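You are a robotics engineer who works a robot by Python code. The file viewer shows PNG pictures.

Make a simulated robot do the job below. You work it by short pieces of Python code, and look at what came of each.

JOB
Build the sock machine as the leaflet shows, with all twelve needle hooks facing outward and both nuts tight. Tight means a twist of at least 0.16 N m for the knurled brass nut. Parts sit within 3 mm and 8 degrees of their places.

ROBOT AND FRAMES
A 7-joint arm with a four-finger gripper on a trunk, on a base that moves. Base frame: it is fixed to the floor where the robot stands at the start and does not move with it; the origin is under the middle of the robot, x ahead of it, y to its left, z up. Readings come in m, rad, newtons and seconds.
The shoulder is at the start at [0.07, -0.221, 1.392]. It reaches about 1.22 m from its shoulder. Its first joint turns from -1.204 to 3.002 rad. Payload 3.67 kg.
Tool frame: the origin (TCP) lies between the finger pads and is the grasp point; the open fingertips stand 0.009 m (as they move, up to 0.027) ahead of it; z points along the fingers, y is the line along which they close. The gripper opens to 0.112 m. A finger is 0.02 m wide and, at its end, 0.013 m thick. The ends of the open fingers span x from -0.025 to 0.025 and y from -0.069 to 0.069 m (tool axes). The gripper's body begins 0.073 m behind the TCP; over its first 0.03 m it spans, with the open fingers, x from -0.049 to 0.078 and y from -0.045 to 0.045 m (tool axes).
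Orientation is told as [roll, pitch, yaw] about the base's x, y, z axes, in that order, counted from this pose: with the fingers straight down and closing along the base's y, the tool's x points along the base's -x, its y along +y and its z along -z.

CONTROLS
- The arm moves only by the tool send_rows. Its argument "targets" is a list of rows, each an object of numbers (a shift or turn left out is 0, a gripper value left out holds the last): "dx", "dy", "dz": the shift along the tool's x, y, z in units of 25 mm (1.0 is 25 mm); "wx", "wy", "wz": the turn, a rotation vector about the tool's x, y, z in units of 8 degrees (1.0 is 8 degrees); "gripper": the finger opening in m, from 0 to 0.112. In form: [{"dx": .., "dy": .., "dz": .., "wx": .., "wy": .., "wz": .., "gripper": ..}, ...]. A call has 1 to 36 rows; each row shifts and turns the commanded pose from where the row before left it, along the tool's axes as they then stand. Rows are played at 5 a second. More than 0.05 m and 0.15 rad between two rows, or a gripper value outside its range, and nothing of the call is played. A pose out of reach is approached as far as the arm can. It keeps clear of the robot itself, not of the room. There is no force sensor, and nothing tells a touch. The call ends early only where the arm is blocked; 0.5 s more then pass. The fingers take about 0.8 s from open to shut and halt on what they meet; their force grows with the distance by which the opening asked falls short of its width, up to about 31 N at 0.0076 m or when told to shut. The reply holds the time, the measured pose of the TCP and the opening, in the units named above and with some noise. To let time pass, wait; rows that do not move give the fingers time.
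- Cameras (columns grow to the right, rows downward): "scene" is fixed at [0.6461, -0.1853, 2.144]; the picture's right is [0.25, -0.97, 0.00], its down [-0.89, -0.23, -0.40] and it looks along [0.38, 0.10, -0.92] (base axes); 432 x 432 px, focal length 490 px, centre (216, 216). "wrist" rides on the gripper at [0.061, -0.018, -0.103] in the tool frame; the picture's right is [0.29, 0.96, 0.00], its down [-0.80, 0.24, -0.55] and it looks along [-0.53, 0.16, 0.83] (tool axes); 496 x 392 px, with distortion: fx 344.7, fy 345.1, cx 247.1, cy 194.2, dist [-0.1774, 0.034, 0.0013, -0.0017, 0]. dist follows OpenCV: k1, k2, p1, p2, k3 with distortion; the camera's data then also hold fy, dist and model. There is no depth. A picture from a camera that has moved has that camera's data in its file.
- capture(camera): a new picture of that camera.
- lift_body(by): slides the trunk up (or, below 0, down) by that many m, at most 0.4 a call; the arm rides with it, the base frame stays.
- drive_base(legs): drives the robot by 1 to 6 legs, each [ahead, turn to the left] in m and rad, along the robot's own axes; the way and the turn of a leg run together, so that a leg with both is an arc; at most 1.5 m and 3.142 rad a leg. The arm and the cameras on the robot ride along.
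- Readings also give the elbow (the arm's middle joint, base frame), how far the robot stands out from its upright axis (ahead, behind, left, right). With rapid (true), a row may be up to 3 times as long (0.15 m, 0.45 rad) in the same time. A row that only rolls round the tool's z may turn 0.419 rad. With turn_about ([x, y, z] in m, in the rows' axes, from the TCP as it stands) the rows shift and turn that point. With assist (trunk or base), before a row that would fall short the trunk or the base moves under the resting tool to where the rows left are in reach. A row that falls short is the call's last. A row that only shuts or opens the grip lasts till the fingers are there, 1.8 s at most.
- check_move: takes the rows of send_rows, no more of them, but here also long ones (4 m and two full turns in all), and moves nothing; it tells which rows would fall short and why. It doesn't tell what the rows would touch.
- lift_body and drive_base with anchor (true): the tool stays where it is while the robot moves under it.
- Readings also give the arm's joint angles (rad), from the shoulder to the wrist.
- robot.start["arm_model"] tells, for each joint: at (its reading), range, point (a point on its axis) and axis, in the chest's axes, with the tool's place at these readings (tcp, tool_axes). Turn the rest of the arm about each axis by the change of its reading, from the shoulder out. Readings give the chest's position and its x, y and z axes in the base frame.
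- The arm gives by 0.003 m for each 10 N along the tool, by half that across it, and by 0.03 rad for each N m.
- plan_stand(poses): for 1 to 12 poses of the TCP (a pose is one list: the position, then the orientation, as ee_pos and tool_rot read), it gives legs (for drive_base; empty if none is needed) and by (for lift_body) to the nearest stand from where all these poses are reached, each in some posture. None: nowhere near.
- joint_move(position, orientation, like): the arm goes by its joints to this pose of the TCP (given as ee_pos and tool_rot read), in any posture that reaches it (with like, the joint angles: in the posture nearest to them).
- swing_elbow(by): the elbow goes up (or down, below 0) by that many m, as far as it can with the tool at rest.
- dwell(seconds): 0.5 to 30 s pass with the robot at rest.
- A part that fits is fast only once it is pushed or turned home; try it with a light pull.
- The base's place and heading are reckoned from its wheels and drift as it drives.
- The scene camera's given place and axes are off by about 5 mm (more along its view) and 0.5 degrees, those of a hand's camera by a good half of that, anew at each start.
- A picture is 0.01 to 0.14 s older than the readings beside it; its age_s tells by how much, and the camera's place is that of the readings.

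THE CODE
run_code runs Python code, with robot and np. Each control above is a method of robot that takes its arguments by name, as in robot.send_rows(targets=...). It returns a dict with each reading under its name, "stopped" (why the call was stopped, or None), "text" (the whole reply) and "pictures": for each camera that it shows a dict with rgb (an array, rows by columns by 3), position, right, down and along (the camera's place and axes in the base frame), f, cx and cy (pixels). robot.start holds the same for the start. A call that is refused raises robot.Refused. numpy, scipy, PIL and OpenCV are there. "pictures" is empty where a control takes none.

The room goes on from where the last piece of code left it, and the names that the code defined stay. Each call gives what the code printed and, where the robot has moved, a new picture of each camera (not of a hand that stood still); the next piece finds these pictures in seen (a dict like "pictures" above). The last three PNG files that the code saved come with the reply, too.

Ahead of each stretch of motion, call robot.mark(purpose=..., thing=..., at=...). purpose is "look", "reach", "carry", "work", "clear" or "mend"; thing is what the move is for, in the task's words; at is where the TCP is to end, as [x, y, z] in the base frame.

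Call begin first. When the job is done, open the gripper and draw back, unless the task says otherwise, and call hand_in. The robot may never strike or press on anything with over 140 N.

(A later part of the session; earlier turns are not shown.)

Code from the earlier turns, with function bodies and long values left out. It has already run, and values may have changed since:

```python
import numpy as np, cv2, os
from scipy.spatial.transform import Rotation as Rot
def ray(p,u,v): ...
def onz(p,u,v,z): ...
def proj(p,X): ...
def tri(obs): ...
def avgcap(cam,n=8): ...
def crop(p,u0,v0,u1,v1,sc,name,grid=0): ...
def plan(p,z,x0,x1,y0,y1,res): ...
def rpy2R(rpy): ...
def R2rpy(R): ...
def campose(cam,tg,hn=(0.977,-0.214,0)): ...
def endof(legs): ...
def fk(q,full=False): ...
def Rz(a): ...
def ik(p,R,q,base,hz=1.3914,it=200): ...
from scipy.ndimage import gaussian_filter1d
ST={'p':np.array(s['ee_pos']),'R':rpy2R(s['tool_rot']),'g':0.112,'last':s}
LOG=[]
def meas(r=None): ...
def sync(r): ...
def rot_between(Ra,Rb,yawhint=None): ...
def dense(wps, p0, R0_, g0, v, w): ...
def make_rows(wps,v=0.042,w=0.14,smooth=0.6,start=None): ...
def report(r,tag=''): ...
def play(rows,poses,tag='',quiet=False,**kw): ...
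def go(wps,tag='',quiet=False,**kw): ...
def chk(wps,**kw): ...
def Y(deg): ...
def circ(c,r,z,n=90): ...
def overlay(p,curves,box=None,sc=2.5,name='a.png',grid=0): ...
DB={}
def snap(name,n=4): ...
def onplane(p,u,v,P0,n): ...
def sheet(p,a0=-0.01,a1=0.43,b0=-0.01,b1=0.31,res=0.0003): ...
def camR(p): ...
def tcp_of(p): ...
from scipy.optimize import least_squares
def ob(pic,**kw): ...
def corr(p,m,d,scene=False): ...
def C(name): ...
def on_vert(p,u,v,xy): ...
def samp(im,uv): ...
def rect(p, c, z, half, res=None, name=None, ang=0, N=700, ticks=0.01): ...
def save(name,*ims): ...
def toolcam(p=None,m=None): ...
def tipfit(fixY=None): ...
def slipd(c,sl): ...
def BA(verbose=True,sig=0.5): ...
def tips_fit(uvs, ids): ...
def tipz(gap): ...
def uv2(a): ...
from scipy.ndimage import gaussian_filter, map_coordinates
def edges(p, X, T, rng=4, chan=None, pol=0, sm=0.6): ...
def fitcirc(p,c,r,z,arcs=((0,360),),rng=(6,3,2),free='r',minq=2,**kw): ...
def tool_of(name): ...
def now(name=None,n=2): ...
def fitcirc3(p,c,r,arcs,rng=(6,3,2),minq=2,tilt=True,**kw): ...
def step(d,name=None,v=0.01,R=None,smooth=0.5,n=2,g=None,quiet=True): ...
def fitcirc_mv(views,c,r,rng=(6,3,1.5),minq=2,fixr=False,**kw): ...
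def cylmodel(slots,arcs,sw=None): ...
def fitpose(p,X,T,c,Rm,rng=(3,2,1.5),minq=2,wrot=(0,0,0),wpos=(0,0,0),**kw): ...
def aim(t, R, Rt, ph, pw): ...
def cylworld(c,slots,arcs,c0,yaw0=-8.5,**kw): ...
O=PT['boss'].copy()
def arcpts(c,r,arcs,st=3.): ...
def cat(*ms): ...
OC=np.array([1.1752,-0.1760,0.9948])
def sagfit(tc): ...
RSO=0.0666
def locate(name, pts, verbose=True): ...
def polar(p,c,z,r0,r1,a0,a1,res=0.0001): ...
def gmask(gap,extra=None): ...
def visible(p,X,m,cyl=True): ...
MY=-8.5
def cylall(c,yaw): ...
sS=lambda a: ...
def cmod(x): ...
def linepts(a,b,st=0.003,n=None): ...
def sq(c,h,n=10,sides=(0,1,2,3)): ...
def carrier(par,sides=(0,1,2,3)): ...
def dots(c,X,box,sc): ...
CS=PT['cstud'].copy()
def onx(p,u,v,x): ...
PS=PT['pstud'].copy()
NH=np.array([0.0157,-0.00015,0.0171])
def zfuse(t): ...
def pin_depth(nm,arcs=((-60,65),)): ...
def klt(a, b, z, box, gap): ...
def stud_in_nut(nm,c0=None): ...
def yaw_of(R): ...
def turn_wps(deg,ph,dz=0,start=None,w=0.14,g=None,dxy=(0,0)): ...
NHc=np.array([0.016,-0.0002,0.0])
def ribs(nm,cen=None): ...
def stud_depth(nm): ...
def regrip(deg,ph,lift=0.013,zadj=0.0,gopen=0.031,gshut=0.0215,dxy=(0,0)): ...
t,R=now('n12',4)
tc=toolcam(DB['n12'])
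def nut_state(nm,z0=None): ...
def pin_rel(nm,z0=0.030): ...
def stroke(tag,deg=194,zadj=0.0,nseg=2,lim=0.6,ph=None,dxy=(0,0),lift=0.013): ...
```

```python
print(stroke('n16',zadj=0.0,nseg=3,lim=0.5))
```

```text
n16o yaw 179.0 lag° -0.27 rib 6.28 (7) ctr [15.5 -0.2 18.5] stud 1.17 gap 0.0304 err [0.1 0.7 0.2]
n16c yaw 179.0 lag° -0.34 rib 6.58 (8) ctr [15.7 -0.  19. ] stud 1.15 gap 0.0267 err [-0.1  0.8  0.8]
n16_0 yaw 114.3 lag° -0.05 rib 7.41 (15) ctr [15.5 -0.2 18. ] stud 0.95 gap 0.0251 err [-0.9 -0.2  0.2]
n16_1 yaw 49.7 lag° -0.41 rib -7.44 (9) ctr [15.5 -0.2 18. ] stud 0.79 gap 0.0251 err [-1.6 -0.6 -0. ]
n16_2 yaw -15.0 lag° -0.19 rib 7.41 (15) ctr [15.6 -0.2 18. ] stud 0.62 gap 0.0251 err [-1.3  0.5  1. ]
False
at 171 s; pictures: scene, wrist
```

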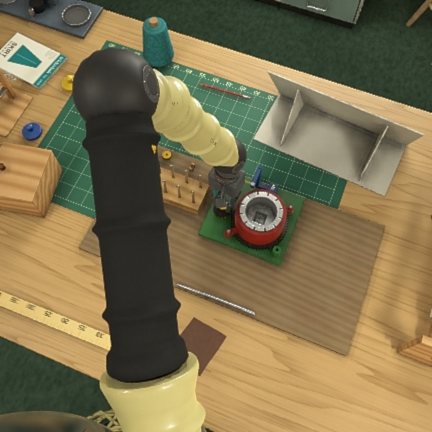

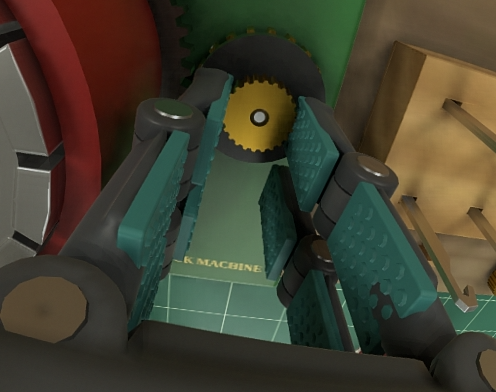

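```python
print(stroke('n17',zadj=-0.0003,nseg=3,lim=0.5))
```

```text
n17o yaw 179.0 lag° -0.50 rib 6.01 (7) ctr [17.2 -0.  18.5] stud 3.75 gap 0.03 err [-0.8  1.3  1.1]
n17c yaw 179.0 lag° -0.60 rib 3.45 (6) ctr [16.1 -0.2 20.5] stud 3.96 gap 0.0269 err [-1.2  1.4  0.9]
n17_0 yaw 114.3 lag° -0.17 rib 7.23 (15) ctr [17.8 -0.3 17.5] stud 0.33 gap 0.025 err [-1.6  2.6  0.8]
n17_1 yaw 49.7 lag° -0.36 rib 6.98 (5) ctr [15.7  0.1 20.5] stud 3.75 gap 0.0248 err [0.4 0.7 0.2]
n17_2 yaw -15.0 lag° -0.35 rib 7.20 (15) ctr [17.3 -0.2 17.5] stud -0.17 gap 0.0252 err [-0.3 -0.1  0.5]
False
at 187 s; pictures: scene, wrist
```

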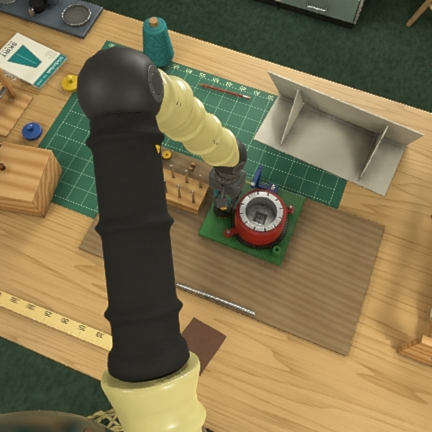

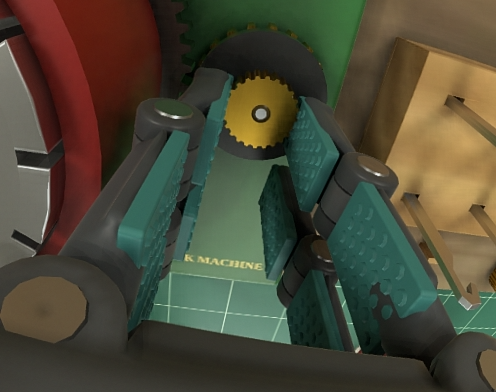

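```python
print(stroke('n18',zadj=-0.0003,nseg=3,lim=0.55))
save('a.png',*[crop(DB[k],205,20,325,170,3.5,None,20) for k in ('n11','n17_2',[k for k in DB if k.startswith('n18_')][-1])])
```

```text
n18o yaw 179.0 lag° -0.66 rib 6.57 (5) ctr [21.3 -1.6 12. ] stud 4.25 gap 0.0302 err [-2.6  1.3  0.1]
n18c yaw 179.0 lag° -0.69 rib 6.29 (8) ctr [18.5 -0.2 17.5] stud 4.33 gap 0.0269 err [-3.7  1.7  0.1]
n18_0 yaw 114.3 lag° -0.47 rib 7.46 (12) ctr [21.3 -1.1 12. ] stud 2.88 gap 0.0252 err [-1.1  3.2  0.1]
n18_1 yaw 49.7 lag° -0.48 rib -4.37 (7) ctr [16.7  0.9 20.5] stud 3.66 gap 0.0252 err [0.1 1.1 0.3]
n18_2 yaw -15.0 lag° -0.69 rib 7.37 (15) ctr [16.6 -0.2 18. ] stud -0.55 gap 0.0252 err [-0.7  0.2  0.6]
False
at 202 s; pictures: scene, wrist, a.png
```

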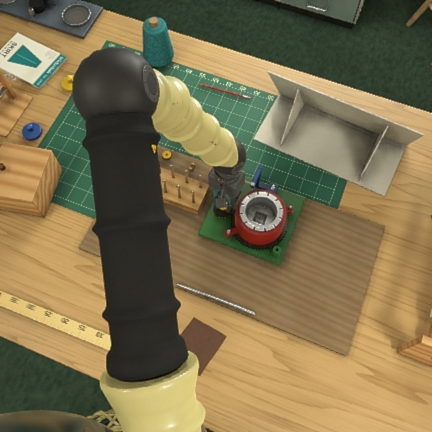

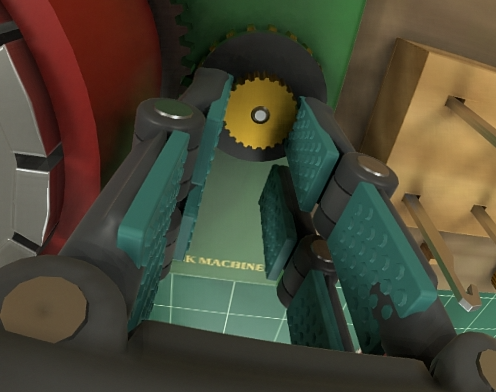

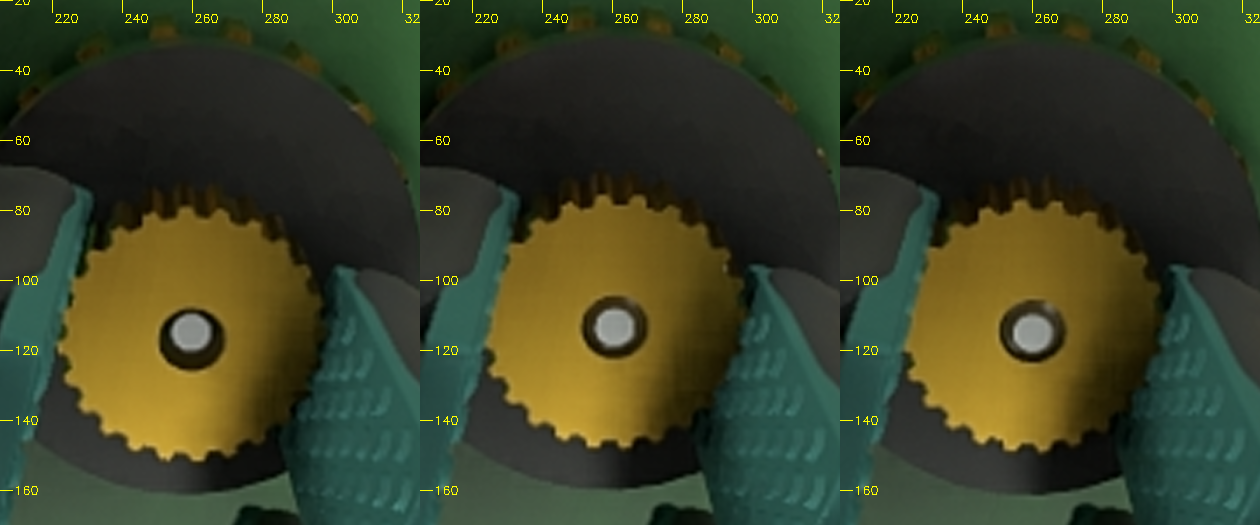

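```python
def stud_uv(nm,zs,guess):
    tc=toolcam(DB[nm]);g=tc['rgb'].astype(float);b=g[...,2]+0.0*g[...,1];best=None
    Xi,_=arcpts([0,0,zs],0.0013,((0,360),),20);Xo,_=arcpts([0,0,zs],0.0027,((0,360),),20)
    for dx in np.arange(-0.005,0.0051,0.0002):
        for dy in np.arange(-0.003,0.0031,0.0002):
            c=np.array([guess[0]+dx,guess[1]+dy,0]);vi=samp(b,proj(tc,Xi+c));vo=samp(b,proj(tc,Xo+c));sc=vi.mean()-vo.mean()-0.5*vi.std()
            if best is None or sc>best[0]: best=(sc,c)
    return best[1],round(best[0],1)
def stud_tool(nm,zw,guess=(0.016,0)):
    t,R=tool_of(nm);zs=(t[2]+DB[nm]['meas'][0][2]+DB[nm]['cmd'][0][2])/3-zw;c,sc=stud_uv(nm,zs,guess);return c,zs,sc
for nm in ('n17o','n17_2','n18o','n18c','n18_0','n18_1','n18_2'): print(nm,stud_tool(nm,PS[2]))
def lagof(nm):
    t,R=tool_of(nm);return (np.degrees(rot_between(DB[nm]['cmd'][1],R))[2]+np.degrees(rot_between(DB[nm]['cmd'][1],DB[nm]['meas'][1]))[2])/2
def stroke2(tag,zw,deg=194,zadj=0.0,segs=(0.5,0.5),lim=0.5,dxy=(0,0),lift=0.013,ph0=None,gshut=0.0205):
    regrip(deg,NHc if ph0 is None else ph0,zadj=zadj,dxy=dxy,lift=lift);now(tag+'o',3);c,zs,sc=stud_tool(tag+'o',zw);print('open: stud in hand',(c*1e3).round(1),round(zs*1e3,1),sc)
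    if abs(c[1])>0.0018 or abs(c[0]-0.016)>0.004: print('off centre, not closing');return None
    d=ST['R']@[c[0]-0.016,c[1],0]
    go([dict(p=ST['p']+d,g=gshut,n=1.5),dict(n=1)],smooth=0,quiet=True);now(tag+'c',3);l0=lagof(tag+'c');c,zs,sc=stud_tool(tag+'c',zw);print('shut:',(c*1e3).round(1),'lag %.2f'%l0,DB[tag+'c']['gap'])
    ph=np.array([0.5*(c[0]+0.016),0,0])
    for i,f in enumerate(segs):
        go(turn_wps(-deg*f,ph,dz=-0.0005*f),smooth=0.5,quiet=True);nm=tag+'_%d'%i;now(nm,4);l=lagof(nm);c,zs,sc=stud_tool(nm,zw)
        print(nm,'yaw %.0f'%yaw_of(ST['R']),'lag change %.2f'%(l-l0),'stud',(c*1e3).round(1),round(zs*1e3,1),'rib',ribs(nm,c),'gap',DB[nm]['gap'])
        if l-l0>lim: return True
    return False
print(stroke2('n19',PS[2],zadj=-0.0005,dxy=(0.0025,-0.0003)))
print(stud_depth([k for k in DB if k.startswith('n19_')][-1]))
```

```text
n17o (array([0.0168, 0.    , 0.    ]), np.float64(0.019645717662004403), np.float64(33.5))
n17_2 (array([ 0.0166, -0.0002,  0.    ]), np.float64(0.018854441171690994), np.float64(135.2))
n18o (array([ 0.018 , -0.0008,  0.    ]), np.float64(0.018336661102752783), np.float64(31.9))
n18c (array([0.018 , 0.0002, 0.    ]), np.float64(0.018296498939778805), np.float64(25.6))
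n18_0 (array([0.0182, 0.    , 0.    ]), np.float64(0.018163770737281704), np.float64(118.2))
n18_1 (array([ 0.0176, -0.0002,  0.    ]), np.float64(0.018141474023786963), np.float64(32.8))
n18_2 (array([ 0.0162, -0.0002,  0.    ]), np.float64(0.018256146148919905), np.float64(130.0))
open: stud in hand [16.2 -1.   0. ] 17.5 28.6
shut: [16.  0.  0.] lag -0.82 0.027
n19_0 yaw 82 lag change 0.24 stud [17.2 -0.2  0. ] 18.0 rib (np.float64(-7.47), np.float64(3.5)) gap 0.0251
n19_1 yaw -15 lag change 0.06 stud [17.2 -0.2  0. ] 17.7 rib (np.float64(-7.4), np.float64(7.7)) gap 0.0251
False
(array([17.83, -0.3 ]), np.float64(-1.22), np.float64(1.94))
at 216 s; pictures: scene, wrist
```

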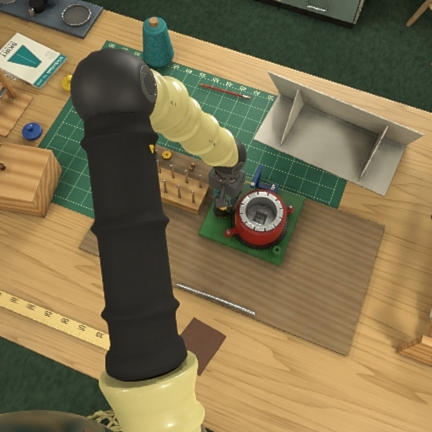

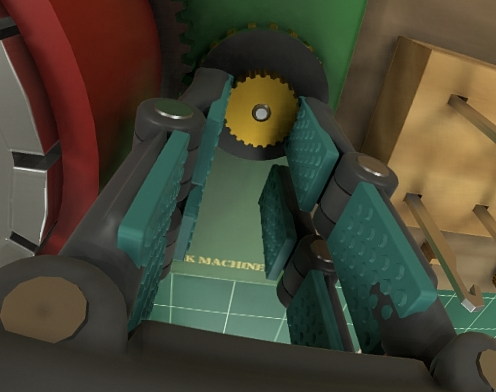

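```python
print(stroke2('n20',PS[2],zadj=0.0,segs=(0.33,0.17,0.17,0.33),lim=0.45))
last=[k for k in DB if k.startswith('n20_')][-1];print(stud_depth(last))
```

```text
open: stud in hand [19.   0.6  0. ] 17.9 36.0
shut: [18.4 -0.2  0. ] lag -0.84 0.0269
n20_0 yaw 115 lag change -0.31 stud [14.  0.  0.] 17.8 rib (np.float64(-6.21), np.float64(6.3)) gap 0.0252
n20_1 yaw 82 lag change 0.11 stud [14.2  0.   0. ] 17.0 rib (np.float64(-6.78), np.float64(3.6)) gap 0.0252
n20_2 yaw 49 lag change -0.02 stud [14.8  0.2  0. ] 17.5 rib (np.float64(-5.73), np.float64(4.7)) gap 0.025
n20_3 yaw -15 lag change 0.36 stud [21.  -0.6  0. ] 17.8 rib (np.float64(-1.36), np.float64(0.0)) gap 0.025
False
(array([16.77,  1.69]), np.float64(1.37), np.float64(2.89))
at 232 s; pictures: scene, wrist
```

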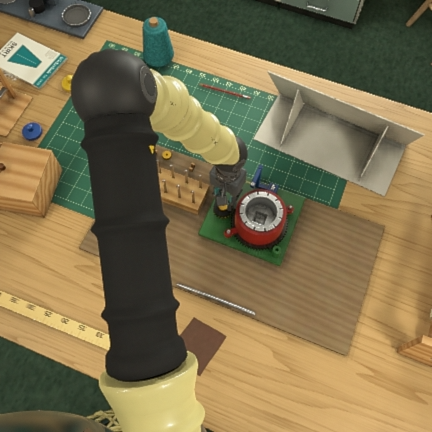

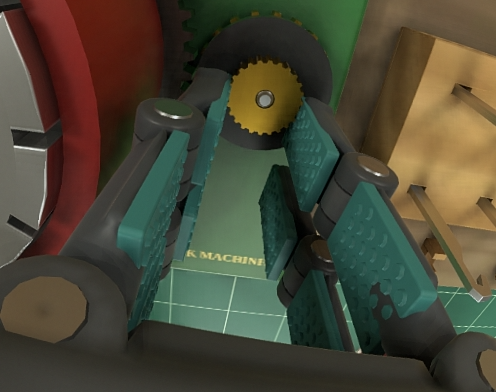

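```python
def nutfit(nm,z,guess):
    # centre and rib phase from the ribbed outline
    tc=toolcam(DB[nm]);g=tc['rgb'].astype(float);im=(g[...,0]-g[...,2])/(g.sum(2)+30);im=gaussian_filter(im,0.5)
    a=np.radians(np.r_[np.arange(115,225,1.)]);best=None
    for dx in np.arange(-0.008,0.0081,0.00025):
        for dy in np.arange(-0.002,0.0021,0.00025):
            c=np.array([guess[0]+dx,guess[1]+dy])
            f=lambda r_:samp(im,proj(tc,np.c_[c[0]+r_*np.cos(a),c[1]+r_*np.sin(a),np.full(len(a),z)]))
            sc=f(0.0120).mean()-f(0.0138).mean()
            if best is None or sc>best[0]: best=(sc,c)
    c=best[1];a=np.radians(np.arange(120,225,0.5))
    v=samp(im,proj(tc,np.c_[c[0]+0.0129*np.cos(a),c[1]+0.0129*np.sin(a),np.full(len(a),z)]));v=v-gaussian_filter1d(v,15);zc=(v*np.exp(1j*24*a)).mean()
    return c,np.degrees(np.angle(zc))/24,abs(zc)
ims=[]
for nm in ('n19_1','n20c','n20_0','n20_1','n20_2','n20_3'):
    c,ph,am=nutfit(nm,0.019,(0.018,0));t,R=tool_of(nm);yw=(yaw_of(R)+yaw_of(DB[nm]['meas'][1]))/2
    print(nm,(c*1e3).round(1),'phase %.1f amp %.3f'%(ph,am),'world phase %.1f'%((yw+180-ph)%15),'lag %.2f'%lagof(nm),'err tool',(R.T@((t+DB[nm]['meas'][0])/2-DB[nm]['cmd'][0])*1e3).round(1))
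    ims.append(rect(toolcam(DB[nm]),c,0.019,0.016,N=240,ticks=0))
save('a.png',*[np.clip(i*1.5,0,255).astype(np.uint8) for i in ims])
```

```text
n19_1 [16.5  0.3] phase -7.2 amp 0.029 world phase 6.5 lag -0.76 err tool [ 2.3 -0.6 -1.3]
n20c [15.8  0. ] phase 6.3 amp 0.034 world phase 6.9 lag -0.84 err tool [-5.7 -0.5 -1.2]
n20_0 [13.3  0. ] phase 7.3 amp 0.026 world phase 1.6 lag -1.15 err tool [-0.9  5.7 -1.6]
n20_1 [13.5  0.3] phase -7.1 amp 0.031 world phase 13.4 lag -0.73 err tool [ 3.1  7.3 -0.5]
n20_2 [14.  -0.2] phase 6.2 amp 0.033 world phase 12.0 lag -0.86 err tool [ 6.2  5.3 -1.3]
n20_3 [21.5 -0.2] phase 4.4 amp 0.032 world phase 10.1 lag -0.48 err tool [ 2.7 -1.4 -2.2]
at 232 s; pictures: a.png
```

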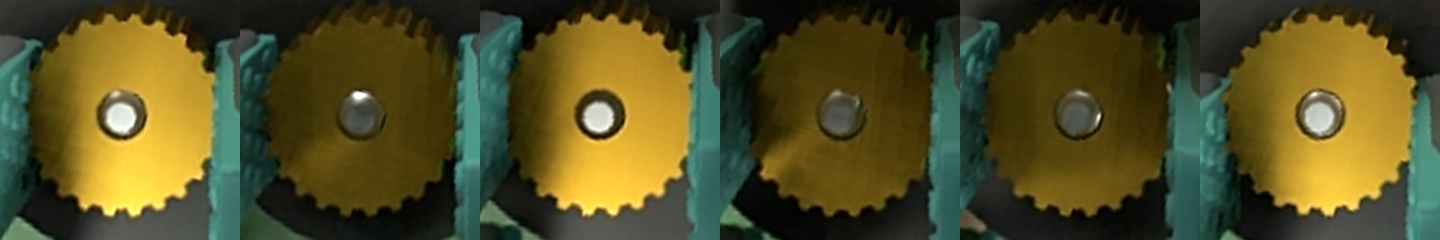

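```python
for tag,p_,R_,r in LOG[-34:]:
    print('%.1f'%r['time_s'],'yaw %4.0f'%yaw_of(R_),'cmd nut',((p_+R_@NHc-PS)*1e3).round(1),'err',((np.array(r['ee_pos'])-p_)*1e3).round(1),'rot',np.degrees(rot_between(R_,rpy2R(r['tool_rot']))).round(1),r['robot x, y, heading'],r['chest position'][:2],r['stopped'] or '')
print(ST['last']['text'])
```

```text
126.5 yaw  -15 cmd nut [ 0.3 -0.8 18.4] err [-0.8  0.5  1.3] rot [-0.1  0.1  0.3] [0.409, 0.0307, 0.503] [0.4086, 0.03] 
133.1 yaw  179 cmd nut [ 0.3 -0.8 18.9] err [-0.4 -0.2 -1.6] rot [ 0.  -0.  -0.1] [0.409, 0.0307, 0.503] [0.409, 0.0302] 
134.3 yaw  179 cmd nut [ 0.3 -0.8 18.9] err [-1.4  1.3 -2. ] rot [ 0.   0.1 -0.1] [0.409, 0.0307, 0.503] [0.4088, 0.0302] 
137.6 yaw   82 cmd nut [ 0.3 -0.8 18.7] err [-0.2  1.  -1.1] rot [-0.   0.1  0.1] [0.409, 0.0307, 0.503] [0.4091, 0.0298] 
141.3 yaw  -15 cmd nut [ 0.3 -0.8 18.5] err [-0.4  0.6 -3.5] rot [ 0.  -0.1 -0.1] [0.409, 0.0307, 0.503] [0.41, 0.0297] 
148.6 yaw  179 cmd nut [ 0.3 -0.8 20. ] err [ 0.1  1.4 -0.7] rot [-0.2  0.  -0.2] [0.409, 0.0307, 0.503] [0.4088, 0.0308] 
149.6 yaw  179 cmd nut [ 0.3 -0.8 20. ] err [-0.1  1.2 -0.7] rot [-0.2  0.1 -0.2] [0.409, 0.0307, 0.503] [0.4088, 0.0305] 
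152.9 yaw   82 cmd nut [ 0.3 -0.8 19.8] err [-1.1  0.9  0.3] rot [-0.1  0.2 -0.2] [0.409, 0.0307, 0.503] [0.409, 0.0306] 
156.1 yaw  -15 cmd nut [ 0.3 -0.8 19.6] err [-0.7  0.5 -0.2] rot [ 0.1 -0.1 -0.3] [0.409, 0.0307, 0.503] [0.4089, 0.0304] 
162.8 yaw  179 cmd nut [ 0.3 -0.8 19.6] err [0.3 0.3 0.9] rot [ 0.1  0.1 -0.2] [0.409, 0.0307, 0.503] [0.4089, 0.0294] 
164.0 yaw  179 cmd nut [ 0.3 -0.8 19.6] err [0.  0.3 1.4] rot [ 0.1  0.1 -0.4] [0.409, 0.0307, 0.503] [0.4087, 0.0293] 
166.4 yaw  114 cmd nut [ 0.3 -0.8 19.5] err [-1.9 -0.1 -0.5] rot [-0.1 -0.   0.1] [0.409, 0.0307, 0.503] [0.409, 0.0287] 
168.9 yaw   50 cmd nut [ 0.3 -0.8 19.4] err [-1.8 -1.1  0.2] rot [ 0.1  0.2 -0.4] [0.409, 0.0307, 0.503] [0.4086, 0.03] 
171.4 yaw  -15 cmd nut [ 0.3 -0.8 19.2] err [-2.2  1.2  1.5] rot [ 0.   0.  -0.1] [0.409, 0.0307, 0.503] [0.4099, 0.0291] 
178.2 yaw  179 cmd nut [ 0.3 -0.8 18.9] err [-0.5  1.1  0.8] rot [-0.2  0.1 -0.4] [0.409, 0.0307, 0.503] [0.4104, 0.0292] 
179.4 yaw  179 cmd nut [ 0.3 -0.8 18.9] err [-1.   1.1  0.7] rot [-0.2  0.1 -0.5] [0.409, 0.0307, 0.503] [0.41, 0.0292] 
181.8 yaw  114 cmd nut [ 0.3 -0.8 18.8] err [-2.4  3.1  1.4] rot [-0.1 -0.  -0.1] [0.409, 0.0307, 0.503] [0.4085, 0.0294] 
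184.2 yaw   50 cmd nut [ 0.3 -0.8 18.7] err [0.3 0.8 0.2] rot [ 0.1 -0.3 -0.3] [0.409, 0.0307, 0.503] [0.4088, 0.031] 
186.6 yaw  -15 cmd nut [ 0.3 -0.8 18.5] err [-0.6 -0.7  1.2] rot [ 0.  -0.3 -0.3] [0.409, 0.0307, 0.503] [0.4084, 0.0309] 
193.5 yaw  179 cmd nut [ 0.3 -0.8 18.2] err [-4.2  0.6  0.1] rot [-0.1 -0.2 -0.6] [0.409, 0.0307, 0.503] [0.409, 0.029] 
194.7 yaw  179 cmd nut [ 0.3 -0.8 18.2] err [-4.   1.1 -0.1] rot [ 0.  -0.  -0.7] [0.409, 0.0307, 0.503] [0.4088, 0.0291] 
197.1 yaw  114 cmd nut [ 0.3 -0.8 18.1] err [-1.8  3.2  0.2] rot [ 0.1 -0.1 -0.4] [0.409, 0.0307, 0.503] [0.4096, 0.0317] 
199.6 yaw   50 cmd nut [ 0.3 -0.8 18. ] err [-1.2  1.   1.4] rot [-0.1 -0.5 -0.5] [0.409, 0.0307, 0.503] [0.4088, 0.0299] 
202.0 yaw  -15 cmd nut [ 0.3 -0.8 17.8] err [-0.8  0.6  1.2] rot [-0.2 -0.3 -0.7] [0.409, 0.0307, 0.503] [0.4097, 0.0285] 
208.8 yaw  179 cmd nut [ 2.8 -1.1 17.3] err [-4.7 -0.5  0.6] rot [ 0.1 -0.  -0.7] [0.409, 0.0307, 0.503] [0.4088, 0.0293] 
210.0 yaw  179 cmd nut [ 3.1 -0.1 17.3] err [-4.1 -0.7  1.5] rot [ 0.2 -0.2 -0.8] [0.409, 0.0307, 0.503] [0.4088, 0.0294] 
213.2 yaw   82 cmd nut [ 3.3 -0.4 17.1] err [-3.7  1.5  1.8] rot [ 0.1 -0.  -0.6] [0.409, 0.0307, 0.503] [0.4092, 0.0293] 
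216.5 yaw  -15 cmd nut [ 3.  -0.5 16.8] err [-2.5 -0.5  1.2] rot [-0.1 -0.4 -0.7] [0.409, 0.0307, 0.503] [0.4094, 0.0291] 
223.2 yaw  179 cmd nut [ 3.  -0.5 16.8] err [-5.   1.8  1.7] rot [-0.1  0.1 -0.7] [0.409, 0.0307, 0.503] [0.4084, 0.0295] 
224.3 yaw  179 cmd nut [ 6.  -1.2 16.8] err [-5.3  0.3  1. ] rot [-0.1  0.5 -0.8] [0.409, 0.0307, 0.503] [0.4083, 0.0302] 
226.6 yaw  115 cmd nut [ 6.9 -0.2 16.7] err [-6.8 -2.3  2.4] rot [-0.4  0.2 -1.1] [0.409, 0.0307, 0.503] [0.4076, 0.0294] 
228.1 yaw   82 cmd nut [ 7.6 -0.3 16.6] err [-8.1 -1.9  0.1] rot [-0.6  0.8 -0.8] [0.409, 0.0307, 0.503] [0.4079, 0.0294] 
229.9 yaw   49 cmd nut [ 8.1 -0.6 16.5] err [-9.3 -1.4  1.6] rot [-0.4  0.9 -0.8] [0.409, 0.0307, 0.503] [0.4077, 0.0298] 
232.1 yaw  -15 cmd nut [ 8.3 -1.9 16.3] err [-3.5 -0.3  2.4] rot [-0.2 -0.1 -0.5] [0.409, 0.0307, 0.503] [0.409, 0.0299] 
time_s: 232.1
ee_pos: [1.2112, -0.0766, 0.9606]
tool_rot: [-0.002, -0.003, -0.271]
finger_gap: 0.025
joint angles: [2.054, 0.072, -0.461, 1.824, 0.97, -0.452, -0.435]
elbow: [1.0167, 0.0509, 1.6073]
joints allow a turn about the tool's z of: [3.665, -4.363]
trunk travel left (down, up): [-0.84, 0.0]
robot x, y, heading: [0.409, 0.0307, 0.503]
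stands out: [0.713, 0.28, 0.3, 0.547]
chest position: [0.409, 0.0299, 1.3924]
chest axes: [[0.8761, 0.4822, -0.0003], [-0.4822, 0.8761, 0.0008], [0.0006, -0.0006, 1.0]]
at 232 s; pictures: none, as the robot has not moved
```

```python
d=ST['R']@[0.0058,-0.0002,0];p0=ST['p'].copy()
go([dict(g=0.031,n=1.5),dict(p=p0+d,v=0.004)],smooth=0.3,quiet=True);t,R=now('t0',6)
c,ph,am=nutfit('t0',0.019,(0.016,0));print('open',c*1e3,ph,stud_tool('t0',PS[2]),'err',((t+meas()[0])/2-ST['p'])*1e3,lagof('t0'))
def zplane(P):
    q=(P[:,:2]-O[:2])@Rz(np.radians(MY))[:2,:2];return (np.abs(q[:,0]-0.02)<0.104)&(np.abs(q[:,1]-0.03)<0.118)
def relmotion(a,b,regions):
    # regions: (box, z) ; returns camera-frame motion as world shift of the tool and turn
    A=cv2.cvtColor(DB[a]['rgb'],cv2.COLOR_RGB2GRAY);B=cv2.cvtColor(DB[b]['rgb'],cv2.COLOR_RGB2GRAY);ca=C(a);Xs=[];Us=[]
    for box,z in regions:
        m=np.zeros_like(A);m[box[1]:box[3],box[0]:box[2]]=255
        p=cv2.goodFeaturesToTrack(A,15,0.15,5,mask=m);q,st,_=cv2.calcOpticalFlowPyrLK(A,B,p,None,winSize=(11,11),maxLevel=2)
        for u,v,s_ in zip(p[:,0],q[:,0],st[:,0]):
            if s_: Xs.append(onz(ca,*u,z));Us.append(v)
    Xs=np.array(Xs);Us=np.array(Us)
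    r=least_squares(lambda d:np.r_[(proj(corr(ca,None,d,True),Xs)-Us).ravel(),d[3:5]*50],np.zeros(6),x_scale=1e-3,loss='cauchy',f_scale=0.3)
    return (r.x[:3]*1e3).round(2),np.degrees(r.x[3:]).round(3),len(Xs),round(float(np.median(np.abs(r.fun))),2)
crop(DB['t0'],0,0,496,392,2,'a.png',20);
```

```text
open [14.25 -0.25] 4.897771892022205 (array([ 0.0148, -0.0008,  0.    ]), np.float64(0.01751923231489272), np.float64(128.7)) err [-4.4817 -0.0067  1.7736] -0.6819404214413894
at 234 s; pictures: scene, wrist, a.png
```

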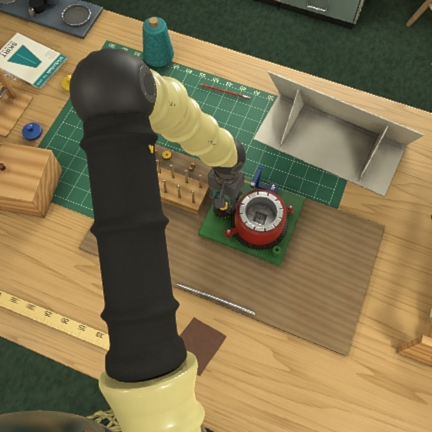

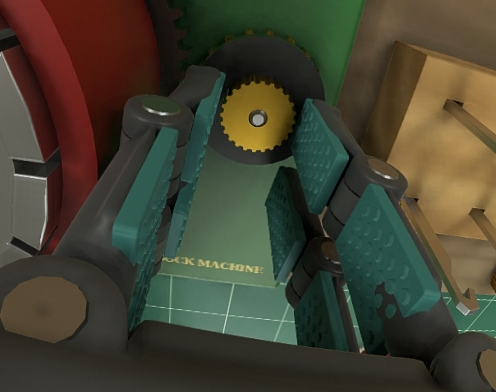

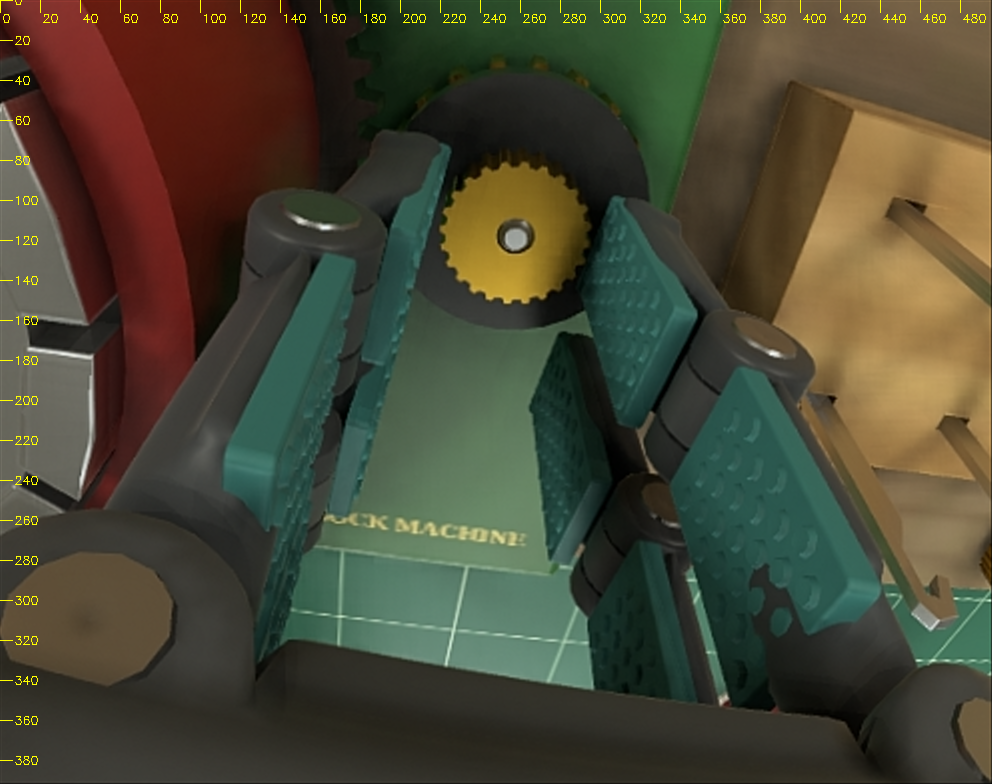

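```python
def make_rows(wps,v=0.042,w=0.14,smooth=0.6,start=None):
    p0,R0_,g0=start or (ST['p'],ST['R'],ST['g'])
    P,Rs,G,T=dense(wps,p0,R0_,g0,v,w)
    q=Rot.from_matrix(np.array(Rs)).as_quat()
    for i in range(1,len(q)):
        if q[i]@q[i-1]<0:q[i]=-q[i]
    X=np.c_[P,q,G];pad=2*smooth
    n=max(1,int(np.ceil(T[-1]+2*pad-1e-6)));tt=np.linspace(-pad,T[-1]+pad,n*10+1)
    Y_=np.stack([np.interp(tt,T,X[:,k]) for k in range(8)],1)
    if smooth>0: Y_=gaussian_filter1d(Y_,smooth/(tt[1]-tt[0]),axis=0,mode='nearest',truncate=2.0)
    Y_=Y_[10::10];Y_[-1]=X[-1]
    rows=[];poses=[];p,R=p0,R0_
    for y in Y_:
        pn=y[:3];Rn=Rot.from_quat(y[3:7]).as_matrix()
        d=np.round(R.T@(pn-p)/0.025,3);rv=np.round(Rot.from_matrix(R.T@Rn).as_rotvec()/np.radians(8),3);g=round(float(np.clip(y[7],0,0.112)),4)
        rows.append(dict(dx=float(d[0]),dy=float(d[1]),dz=float(d[2]),wx=float(rv[0]),wy=float(rv[1]),wz=float(rv[2]),gripper=g))
        p,R=p+R@d*0.025,R@Rot.from_rotvec(rv*np.radians(8)).as_matrix();poses.append((p,R,g))
    return rows,poses
ST['p']=ST['p']+[-0.0043,0.0001,0.0016];ST['R']=Rz(np.radians(-0.72))@ST['R']
REG=[((165,252,268,275),0.906),((160,290,290,335),0.8825),((385,36,430,65),0.92),((440,95,470,115),0.924),((400,192,425,210),0.924),((466,203,492,222),0.924),((170,0,196,68),0.918),((8,155,62,182),0.994)]
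go([dict(p=ST['p']+ST['R']@[0,-0.0005,0],g=0.0205,n=1.5),dict(n=1)],smooth=0,quiet=True);now('t1',8)
c,ph,am=nutfit('t1',0.019,(0.0145,0));print('shut',c*1e3,ph,DB['t1']['gap'],'lag',lagof('t1'))
tot=0
for i,dg in enumerate((-1.5,-2.5)):
    go(turn_wps(dg,np.array([0.0146,0,0]),w=0.02),smooth=0.3,quiet=True);tot+=dg;nm='t%d'%(i+2);now(nm,8)
    c,ph,am=nutfit(nm,0.019,(0.0145,0));print('asked',tot,'hand',relmotion('t1',nm,REG),'nut',c*1e3,'in-hand phase %.2f'%ph,DB[nm]['gap'],'lag %.2f'%lagof(nm))
```

```text
shut [14.5  0. ] 4.659824307202598 0.0256 lag -0.02247972491941337
asked -1.5 hand (array([-0.03,  0.5 , -0.05]), array([ 0.013, -0.   , -0.706]), 53, 0.1) nut [14.5  0. ] in-hand phase 4.62 0.0256 lag 0.69
asked -4.0 hand (array([-1.64, -0.98, -0.17]), array([ 1.084, -0.151, -1.024]), 51, 1.14) nut [14.75  0.  ] in-hand phase 4.70 0.0256 lag 0.60
at 236 s; pictures: scene, wrist
```

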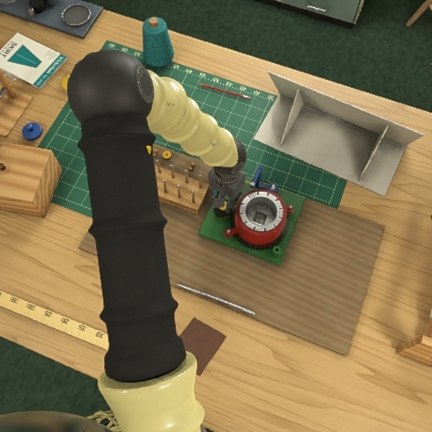

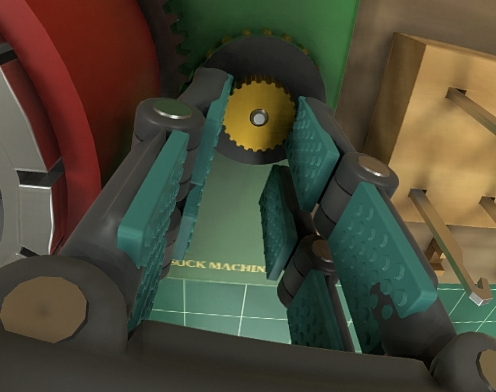

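```python
robot.mark(purpose='clear',thing='knurled brass nut on the pinion',at=[1.205,-0.075,1.04])
go([dict(g=0.031,n=1.5),dict(n=1)],smooth=0,quiet=True);now('t4',8)
REG3=[((170,255,268,278),0.906),((160,295,290,335),0.8825),((388,32,435,62),0.92),((442,85,475,110),0.924),((405,182,430,204),0.924),((472,192,494,214),0.924),((170,0,196,68),0.918),((12,165,66,192),0.994)]
print('spring-back',relmotion('t3','t4',REG3),'lag %.2f'%lagof('t4'),nutfit('t4',0.019,(0.0145,0)))
print('t2->t3',relmotion('t2','t3',REG))
t,R=tool_of('t4');print('err',((t+meas()[0])/2-ST['p'])*1e3)
save('a.png',*[np.clip(rect(toolcam(DB[nm]),nutfit(nm,0.019,(0.016,0))[0],0.019,0.016,N=320,ticks=0)*1.2,0,255).astype(np.uint8) for nm in ('n18_2','n19_1','t1','t4')])
```

```text
spring-back (array([ 0.41,  1.61, -0.39]), array([-0.007,  0.04 , -0.585]), 41, 0.15) lag -0.00 (array([ 0.0145, -0.001 ]), np.float64(4.372717145330974), np.float64(0.02582261195619343))
t2->t3 (array([-1.34, -1.88, -0.07]), array([ 1.338, -0.139, -0.558]), 45, 1.11)
err [ 0.6648  1.7074 -0.1931]
at 237 s; pictures: scene, wrist, a.png
```

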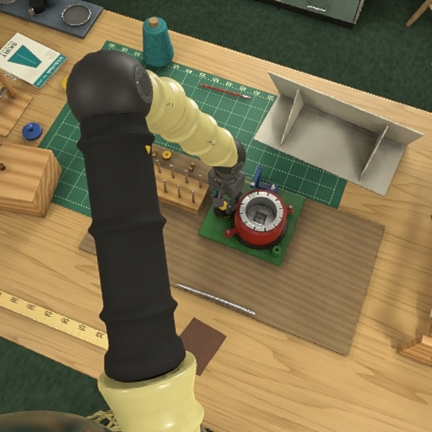

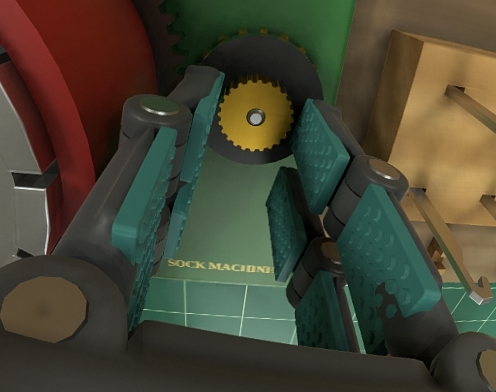

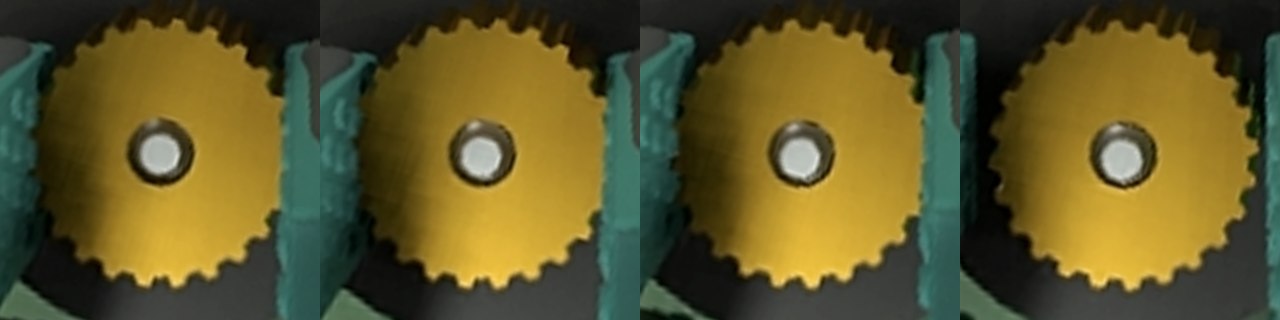

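```python
robot.mark(purpose='work',thing='knurled brass nut on the pinion',at=[1.205,-0.075,0.961])
ph=np.array([0.0145,-0.0010,0])
# the true stud axis is at ph in the hand; come back with it at y=0
d=ST['R']@[0,-0.001,0]
regrip(50,ph,lift=0.010,zadj=-0.0015,dxy=tuple((Rz(np.radians(50))@d)[:2]));now('u0',4);c,p_,am=nutfit('u0',0.019,(0.0145,0));print('open',c*1e3,p_,'lag %.2f'%lagof('u0'))
go([dict(p=ST['p']+ST['R']@[0,c[1],0],g=0.0205,n=1.5),dict(n=1)],smooth=0,quiet=True);now('u1',4);c,p_,am=nutfit('u1',0.019,(0.0145,0));print('shut',c*1e3,p_,DB['u1']['gap'],'lag %.2f'%lagof('u1'))
ph=np.array([c[0],0,0]);l0=lagof('u0')
for i,dg in enumerate((-22,-22)):
    go(turn_wps(dg,ph,w=0.07),smooth=0.4,quiet=True);nm='u%d'%(i+2);t,R=now(nm,4);c,p_,am=nutfit(nm,0.019,(0.0145,0))
    print(nm,'yaw %.0f'%yaw_of(ST['R']),c*1e3,'in-hand phase %.2f'%p_,DB[nm]['gap'],'lag %.2f'%lagof(nm),'err tool',(R.T@((t+meas()[0])/2-ST['p'])*1e3).round(1))
    if lagof(nm)-l0>1.0: break
```

```text
open [14.5  0.5] -6.381374942272089 lag -0.38
shut [14.25  0.25] -6.667258472652404 0.0253 lag -0.40
u2 yaw 8 [14.25  0.25] in-hand phase 2.69 0.0268 lag 0.04 err tool [-1.3  1.5 -0.1]
u3 yaw -14 [13.5   0.25] in-hand phase -4.82 0.0254 lag -0.20 err tool [-0.4  1.2 -0.4]
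at 246 s; pictures: scene, wrist
```

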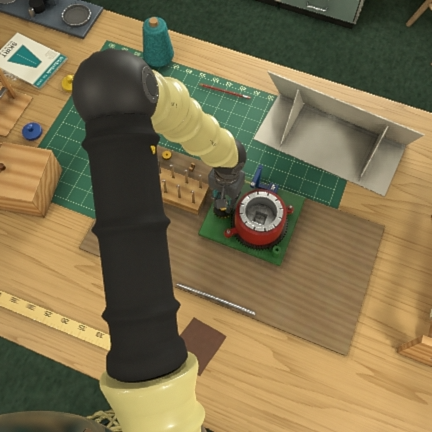

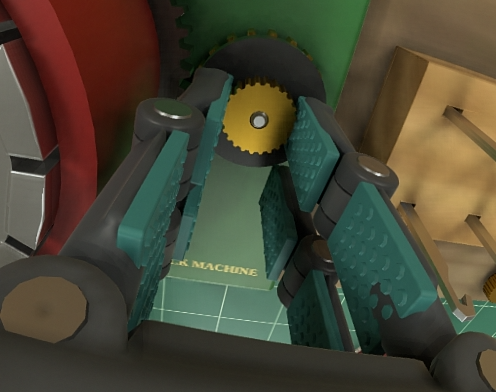

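```python
go([dict(g=0.014,n=1)]+turn_wps(-6,np.array([0.0137,0,0]),w=0.025),smooth=0.3,quiet=True);t,R=now('u4',8);c,p_,am=nutfit('u4',0.019,(0.0145,0))
print(c*1e3,'in-hand phase %.2f'%p_,DB['u4']['gap'],'lag %.2f'%lagof('u4'))
robot.mark(purpose='clear',thing='knurled brass nut on the pinion',at=[1.205,-0.075,1.04])
go([dict(g=0.031,n=1.5),dict(n=1)],smooth=0,quiet=True);t,R=now('u5',8)
def twist_from(a,b,reg,ph):
    sh,ro,n_,res=relmotion(a,b,reg);t,R=tool_of(a);rc=C(a)['position']-t;th=np.radians(ro)
    dt=sh*1e-3-np.cross(th,rc);F=-dt/0.00015;rn=R@ph;M=-th[2]/0.03
    print('spring-back° %.2f'%ro[2],'tcp shift',(dt*1e3).round(2),'res',res,'twist about wrist %.2f, about nut %.2f N m'%(M,M-(rn[0]*F[1]-rn[1]*F[0])))
twist_from('u4','u5',REG3,np.array([0.0137,0,0]));print(nutfit('u5',0.019,(0.0145,0)),'lag %.2f'%lagof('u5'),((t+meas()[0])/2-ST['p'])*1e3)
```

```text
[14.25  0.25] in-hand phase 6.87 0.0251 lag 0.42
spring-back° -0.53 tcp shift [-0.47  0.1  -0.  ] res 0.17 twist about wrist 0.31, about nut 0.31 N m
(array([0.0138, 0.0003]), np.float64(6.592017430928332), np.float64(0.026526668728491732)) lag -0.09 [1.1437 1.0833 0.0492]
at 249 s; pictures: scene, wrist
```

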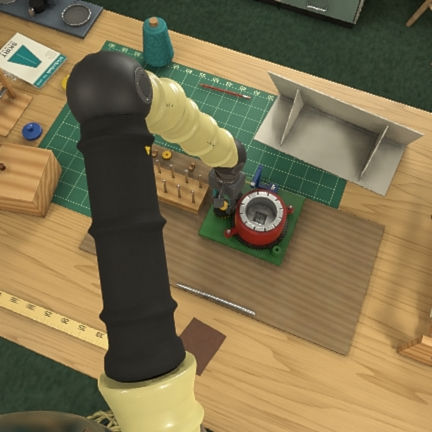

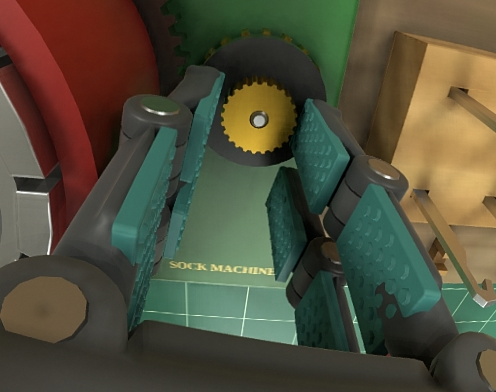

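```python
N2=np.array([1.3302,0.1326,0.9027]);Rn=Y(-85);pg=N2-Rn@[0.016,0,0]
robot.mark(purpose='reach',thing='second knurled brass nut',at=[float(pg[0]),float(pg[1]),0.92])
p0=ST['p'].copy();OFF=np.array([0.0007,0.0011,0.0])
wps=[dict(p=p0+[0,0,0.02],v=0.012),dict(p=p0+[0.003,0.004,0.085],v=0.035),dict(p=[pg[0],pg[1],1.04]-OFF,R=Rn,g=0.038),dict(p=[pg[0],pg[1],0.95]-OFF,v=0.022)]
chk(wps);r=go(wps);t,R=now('m1',6);print((t-ST['p'])*1e3)
c=C('m1');x,q=fitcirc(c,N2,0.0033,N2[2],rng=(8,3,1.5));print(x,q)
overlay(c,[circ(x,0.0125,N2[2])],sc=2,grid=50);
```

```text
19 rows: every row is in reach
 t=253.6 pos [1.3334 0.1179 0.9497] rpy° [  0.11   0.   -84.86] gap 0.0371 err mm [ 2.5  2.3 -0.3] rot° [ 0.01 -0.11  0.14] q [ 1.82 -0.2  -0.61  1.35  0.98 -0.8   1.21]  
[ 2.5498  2.6624 -0.9225]
[1.329  0.1336 0.0033] (120, 0.06)
at 254 s; pictures: scene, wrist, a.png
```

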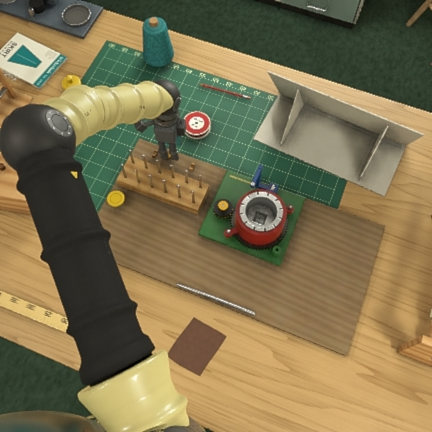

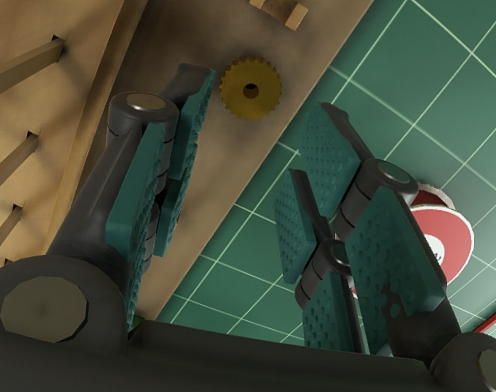

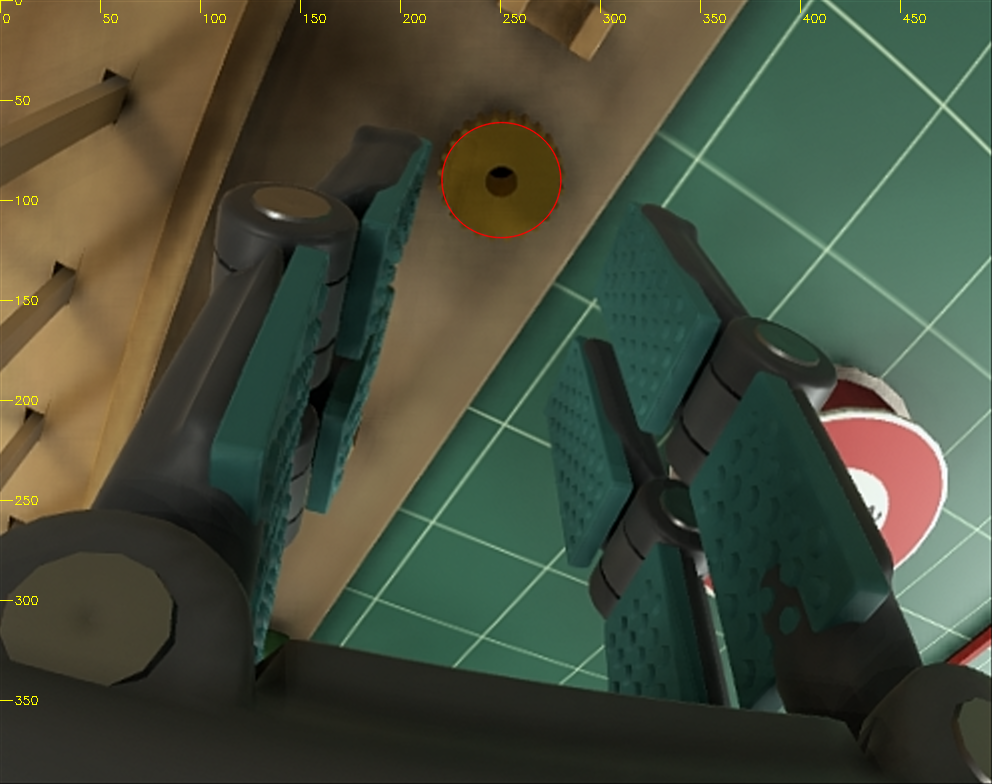

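```python
Nn=np.r_[x[:2],N2[2]];goal=Nn-R@[0.016,0,0];goal[2]=N2[2]-0.009+0.027;p0=ST['p'].copy();d=goal-t
go([dict(p=p0+[d[0],d[1],-0.008],v=0.008),dict(p=p0+d,v=0.011)],smooth=0.5,quiet=True);t,R=now('m2',3);print((goal-t)*1e3)
x,q=fitcirc(C('m2'),Nn,0.0033,N2[2],rng=(8,3,1.5),free='');print(x,q)
if abs(goal[2]-t[2])<0.003 and np.linalg.norm(x[:2]-Nn[:2])<0.003:
    r=go([dict(g=0.014,n=2),dict(n=1)],smooth=0);t,R=now('m3',6);zt=zfuse(t)-N2[2]
    tc=toolcam(DB['m3']);x,q=fitcirc(tc,[0.016,0],0.0033,zt,rng=(6,3,1.5),free='r');print(x,q,zt,nutfit('m3',zt,(0.016,0)))
```

```text
[ 1.1649  3.2971 -1.3763]
[1.3295 0.1321 0.0033] (120, 0.06)
 t=256.2 pos [1.3291 0.1162 0.9211] rpy° [  0.11   0.   -84.86] gap 0.0251 err mm [ 1.2  1.2 -0.5] rot° [ 0.01 -0.11  0.14] q [ 1.78 -0.2  -0.61  1.34  1.   -0.78  1.2 ]  
[ 0.0181 -0.0002  0.0033] (120, 0.07) 0.018256747701535292 (array([ 0.0183, -0.0003]), np.float64(7.433703460332251), np.float64(0.020653450871137614))
at 256 s; pictures: scene, wrist
```

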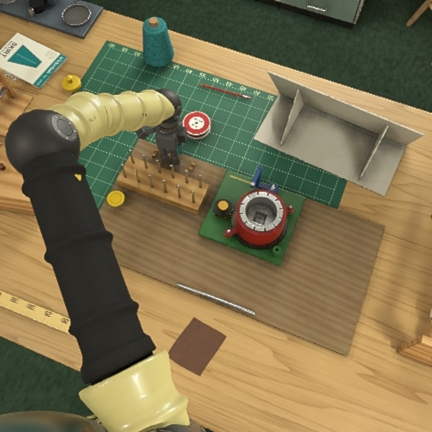

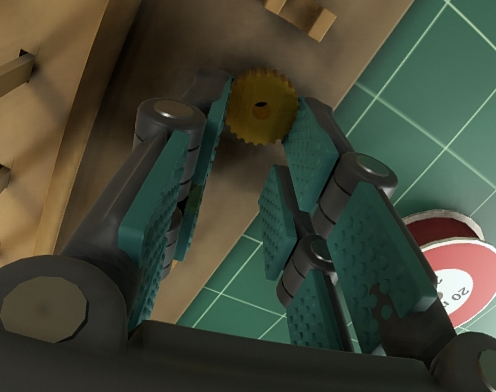

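```python
NH=np.array([0.0181,-0.0002,0.0183]);NHc=np.array([0.0181,-0.0002,0]);Rn=Y(-6)
pp=np.r_[(CS-Rn@NHc)[:2],1.052];OFF=np.array([0.001,0.001,-0.0003])
robot.mark(purpose='carry',thing='second knurled brass nut',at=[float(pp[0]),float(pp[1]),0.966])
p0=ST['p'].copy()
r=go([dict(p=p0+[0,0,0.012],v=0.012),dict(p=p0+[0.005,-0.01,0.125],v=0.035),dict(p=pp-OFF+[0,0,0.012],R=Rn,v=0.04),dict(p=pp-OFF,v=0.008)]);t,R=now('m4',6);print((t-ST['p'])*1e3)
tc=toolcam(DB['m4']);print(fitcirc(tc,NH,0.0033,NH[2],rng=(4,1.5),free='r'))
save('a.png',overlay(C('m4'),[CS,circ(OC,RSO,0.986)],box=(200,10,330,130),sc=6,grid=10,name=None))
```

```text
t=260.7 pos [ 1.2987 -0.1926  1.0534] rpy° [-0.23  0.   -6.42] gap 0.0251 err mm [0.  1.9 1.1] rot° [-0.23  0.02 -0.42] q [ 2.19  0.29 -0.54  1.65  0.49 -0.6  -0.35]  
[-0.1824  2.0589  1.2927]
(array([ 0.018 , -0.0002,  0.0033]), (120, 0.05))
at 261 s; pictures: scene, wrist, a.png
```

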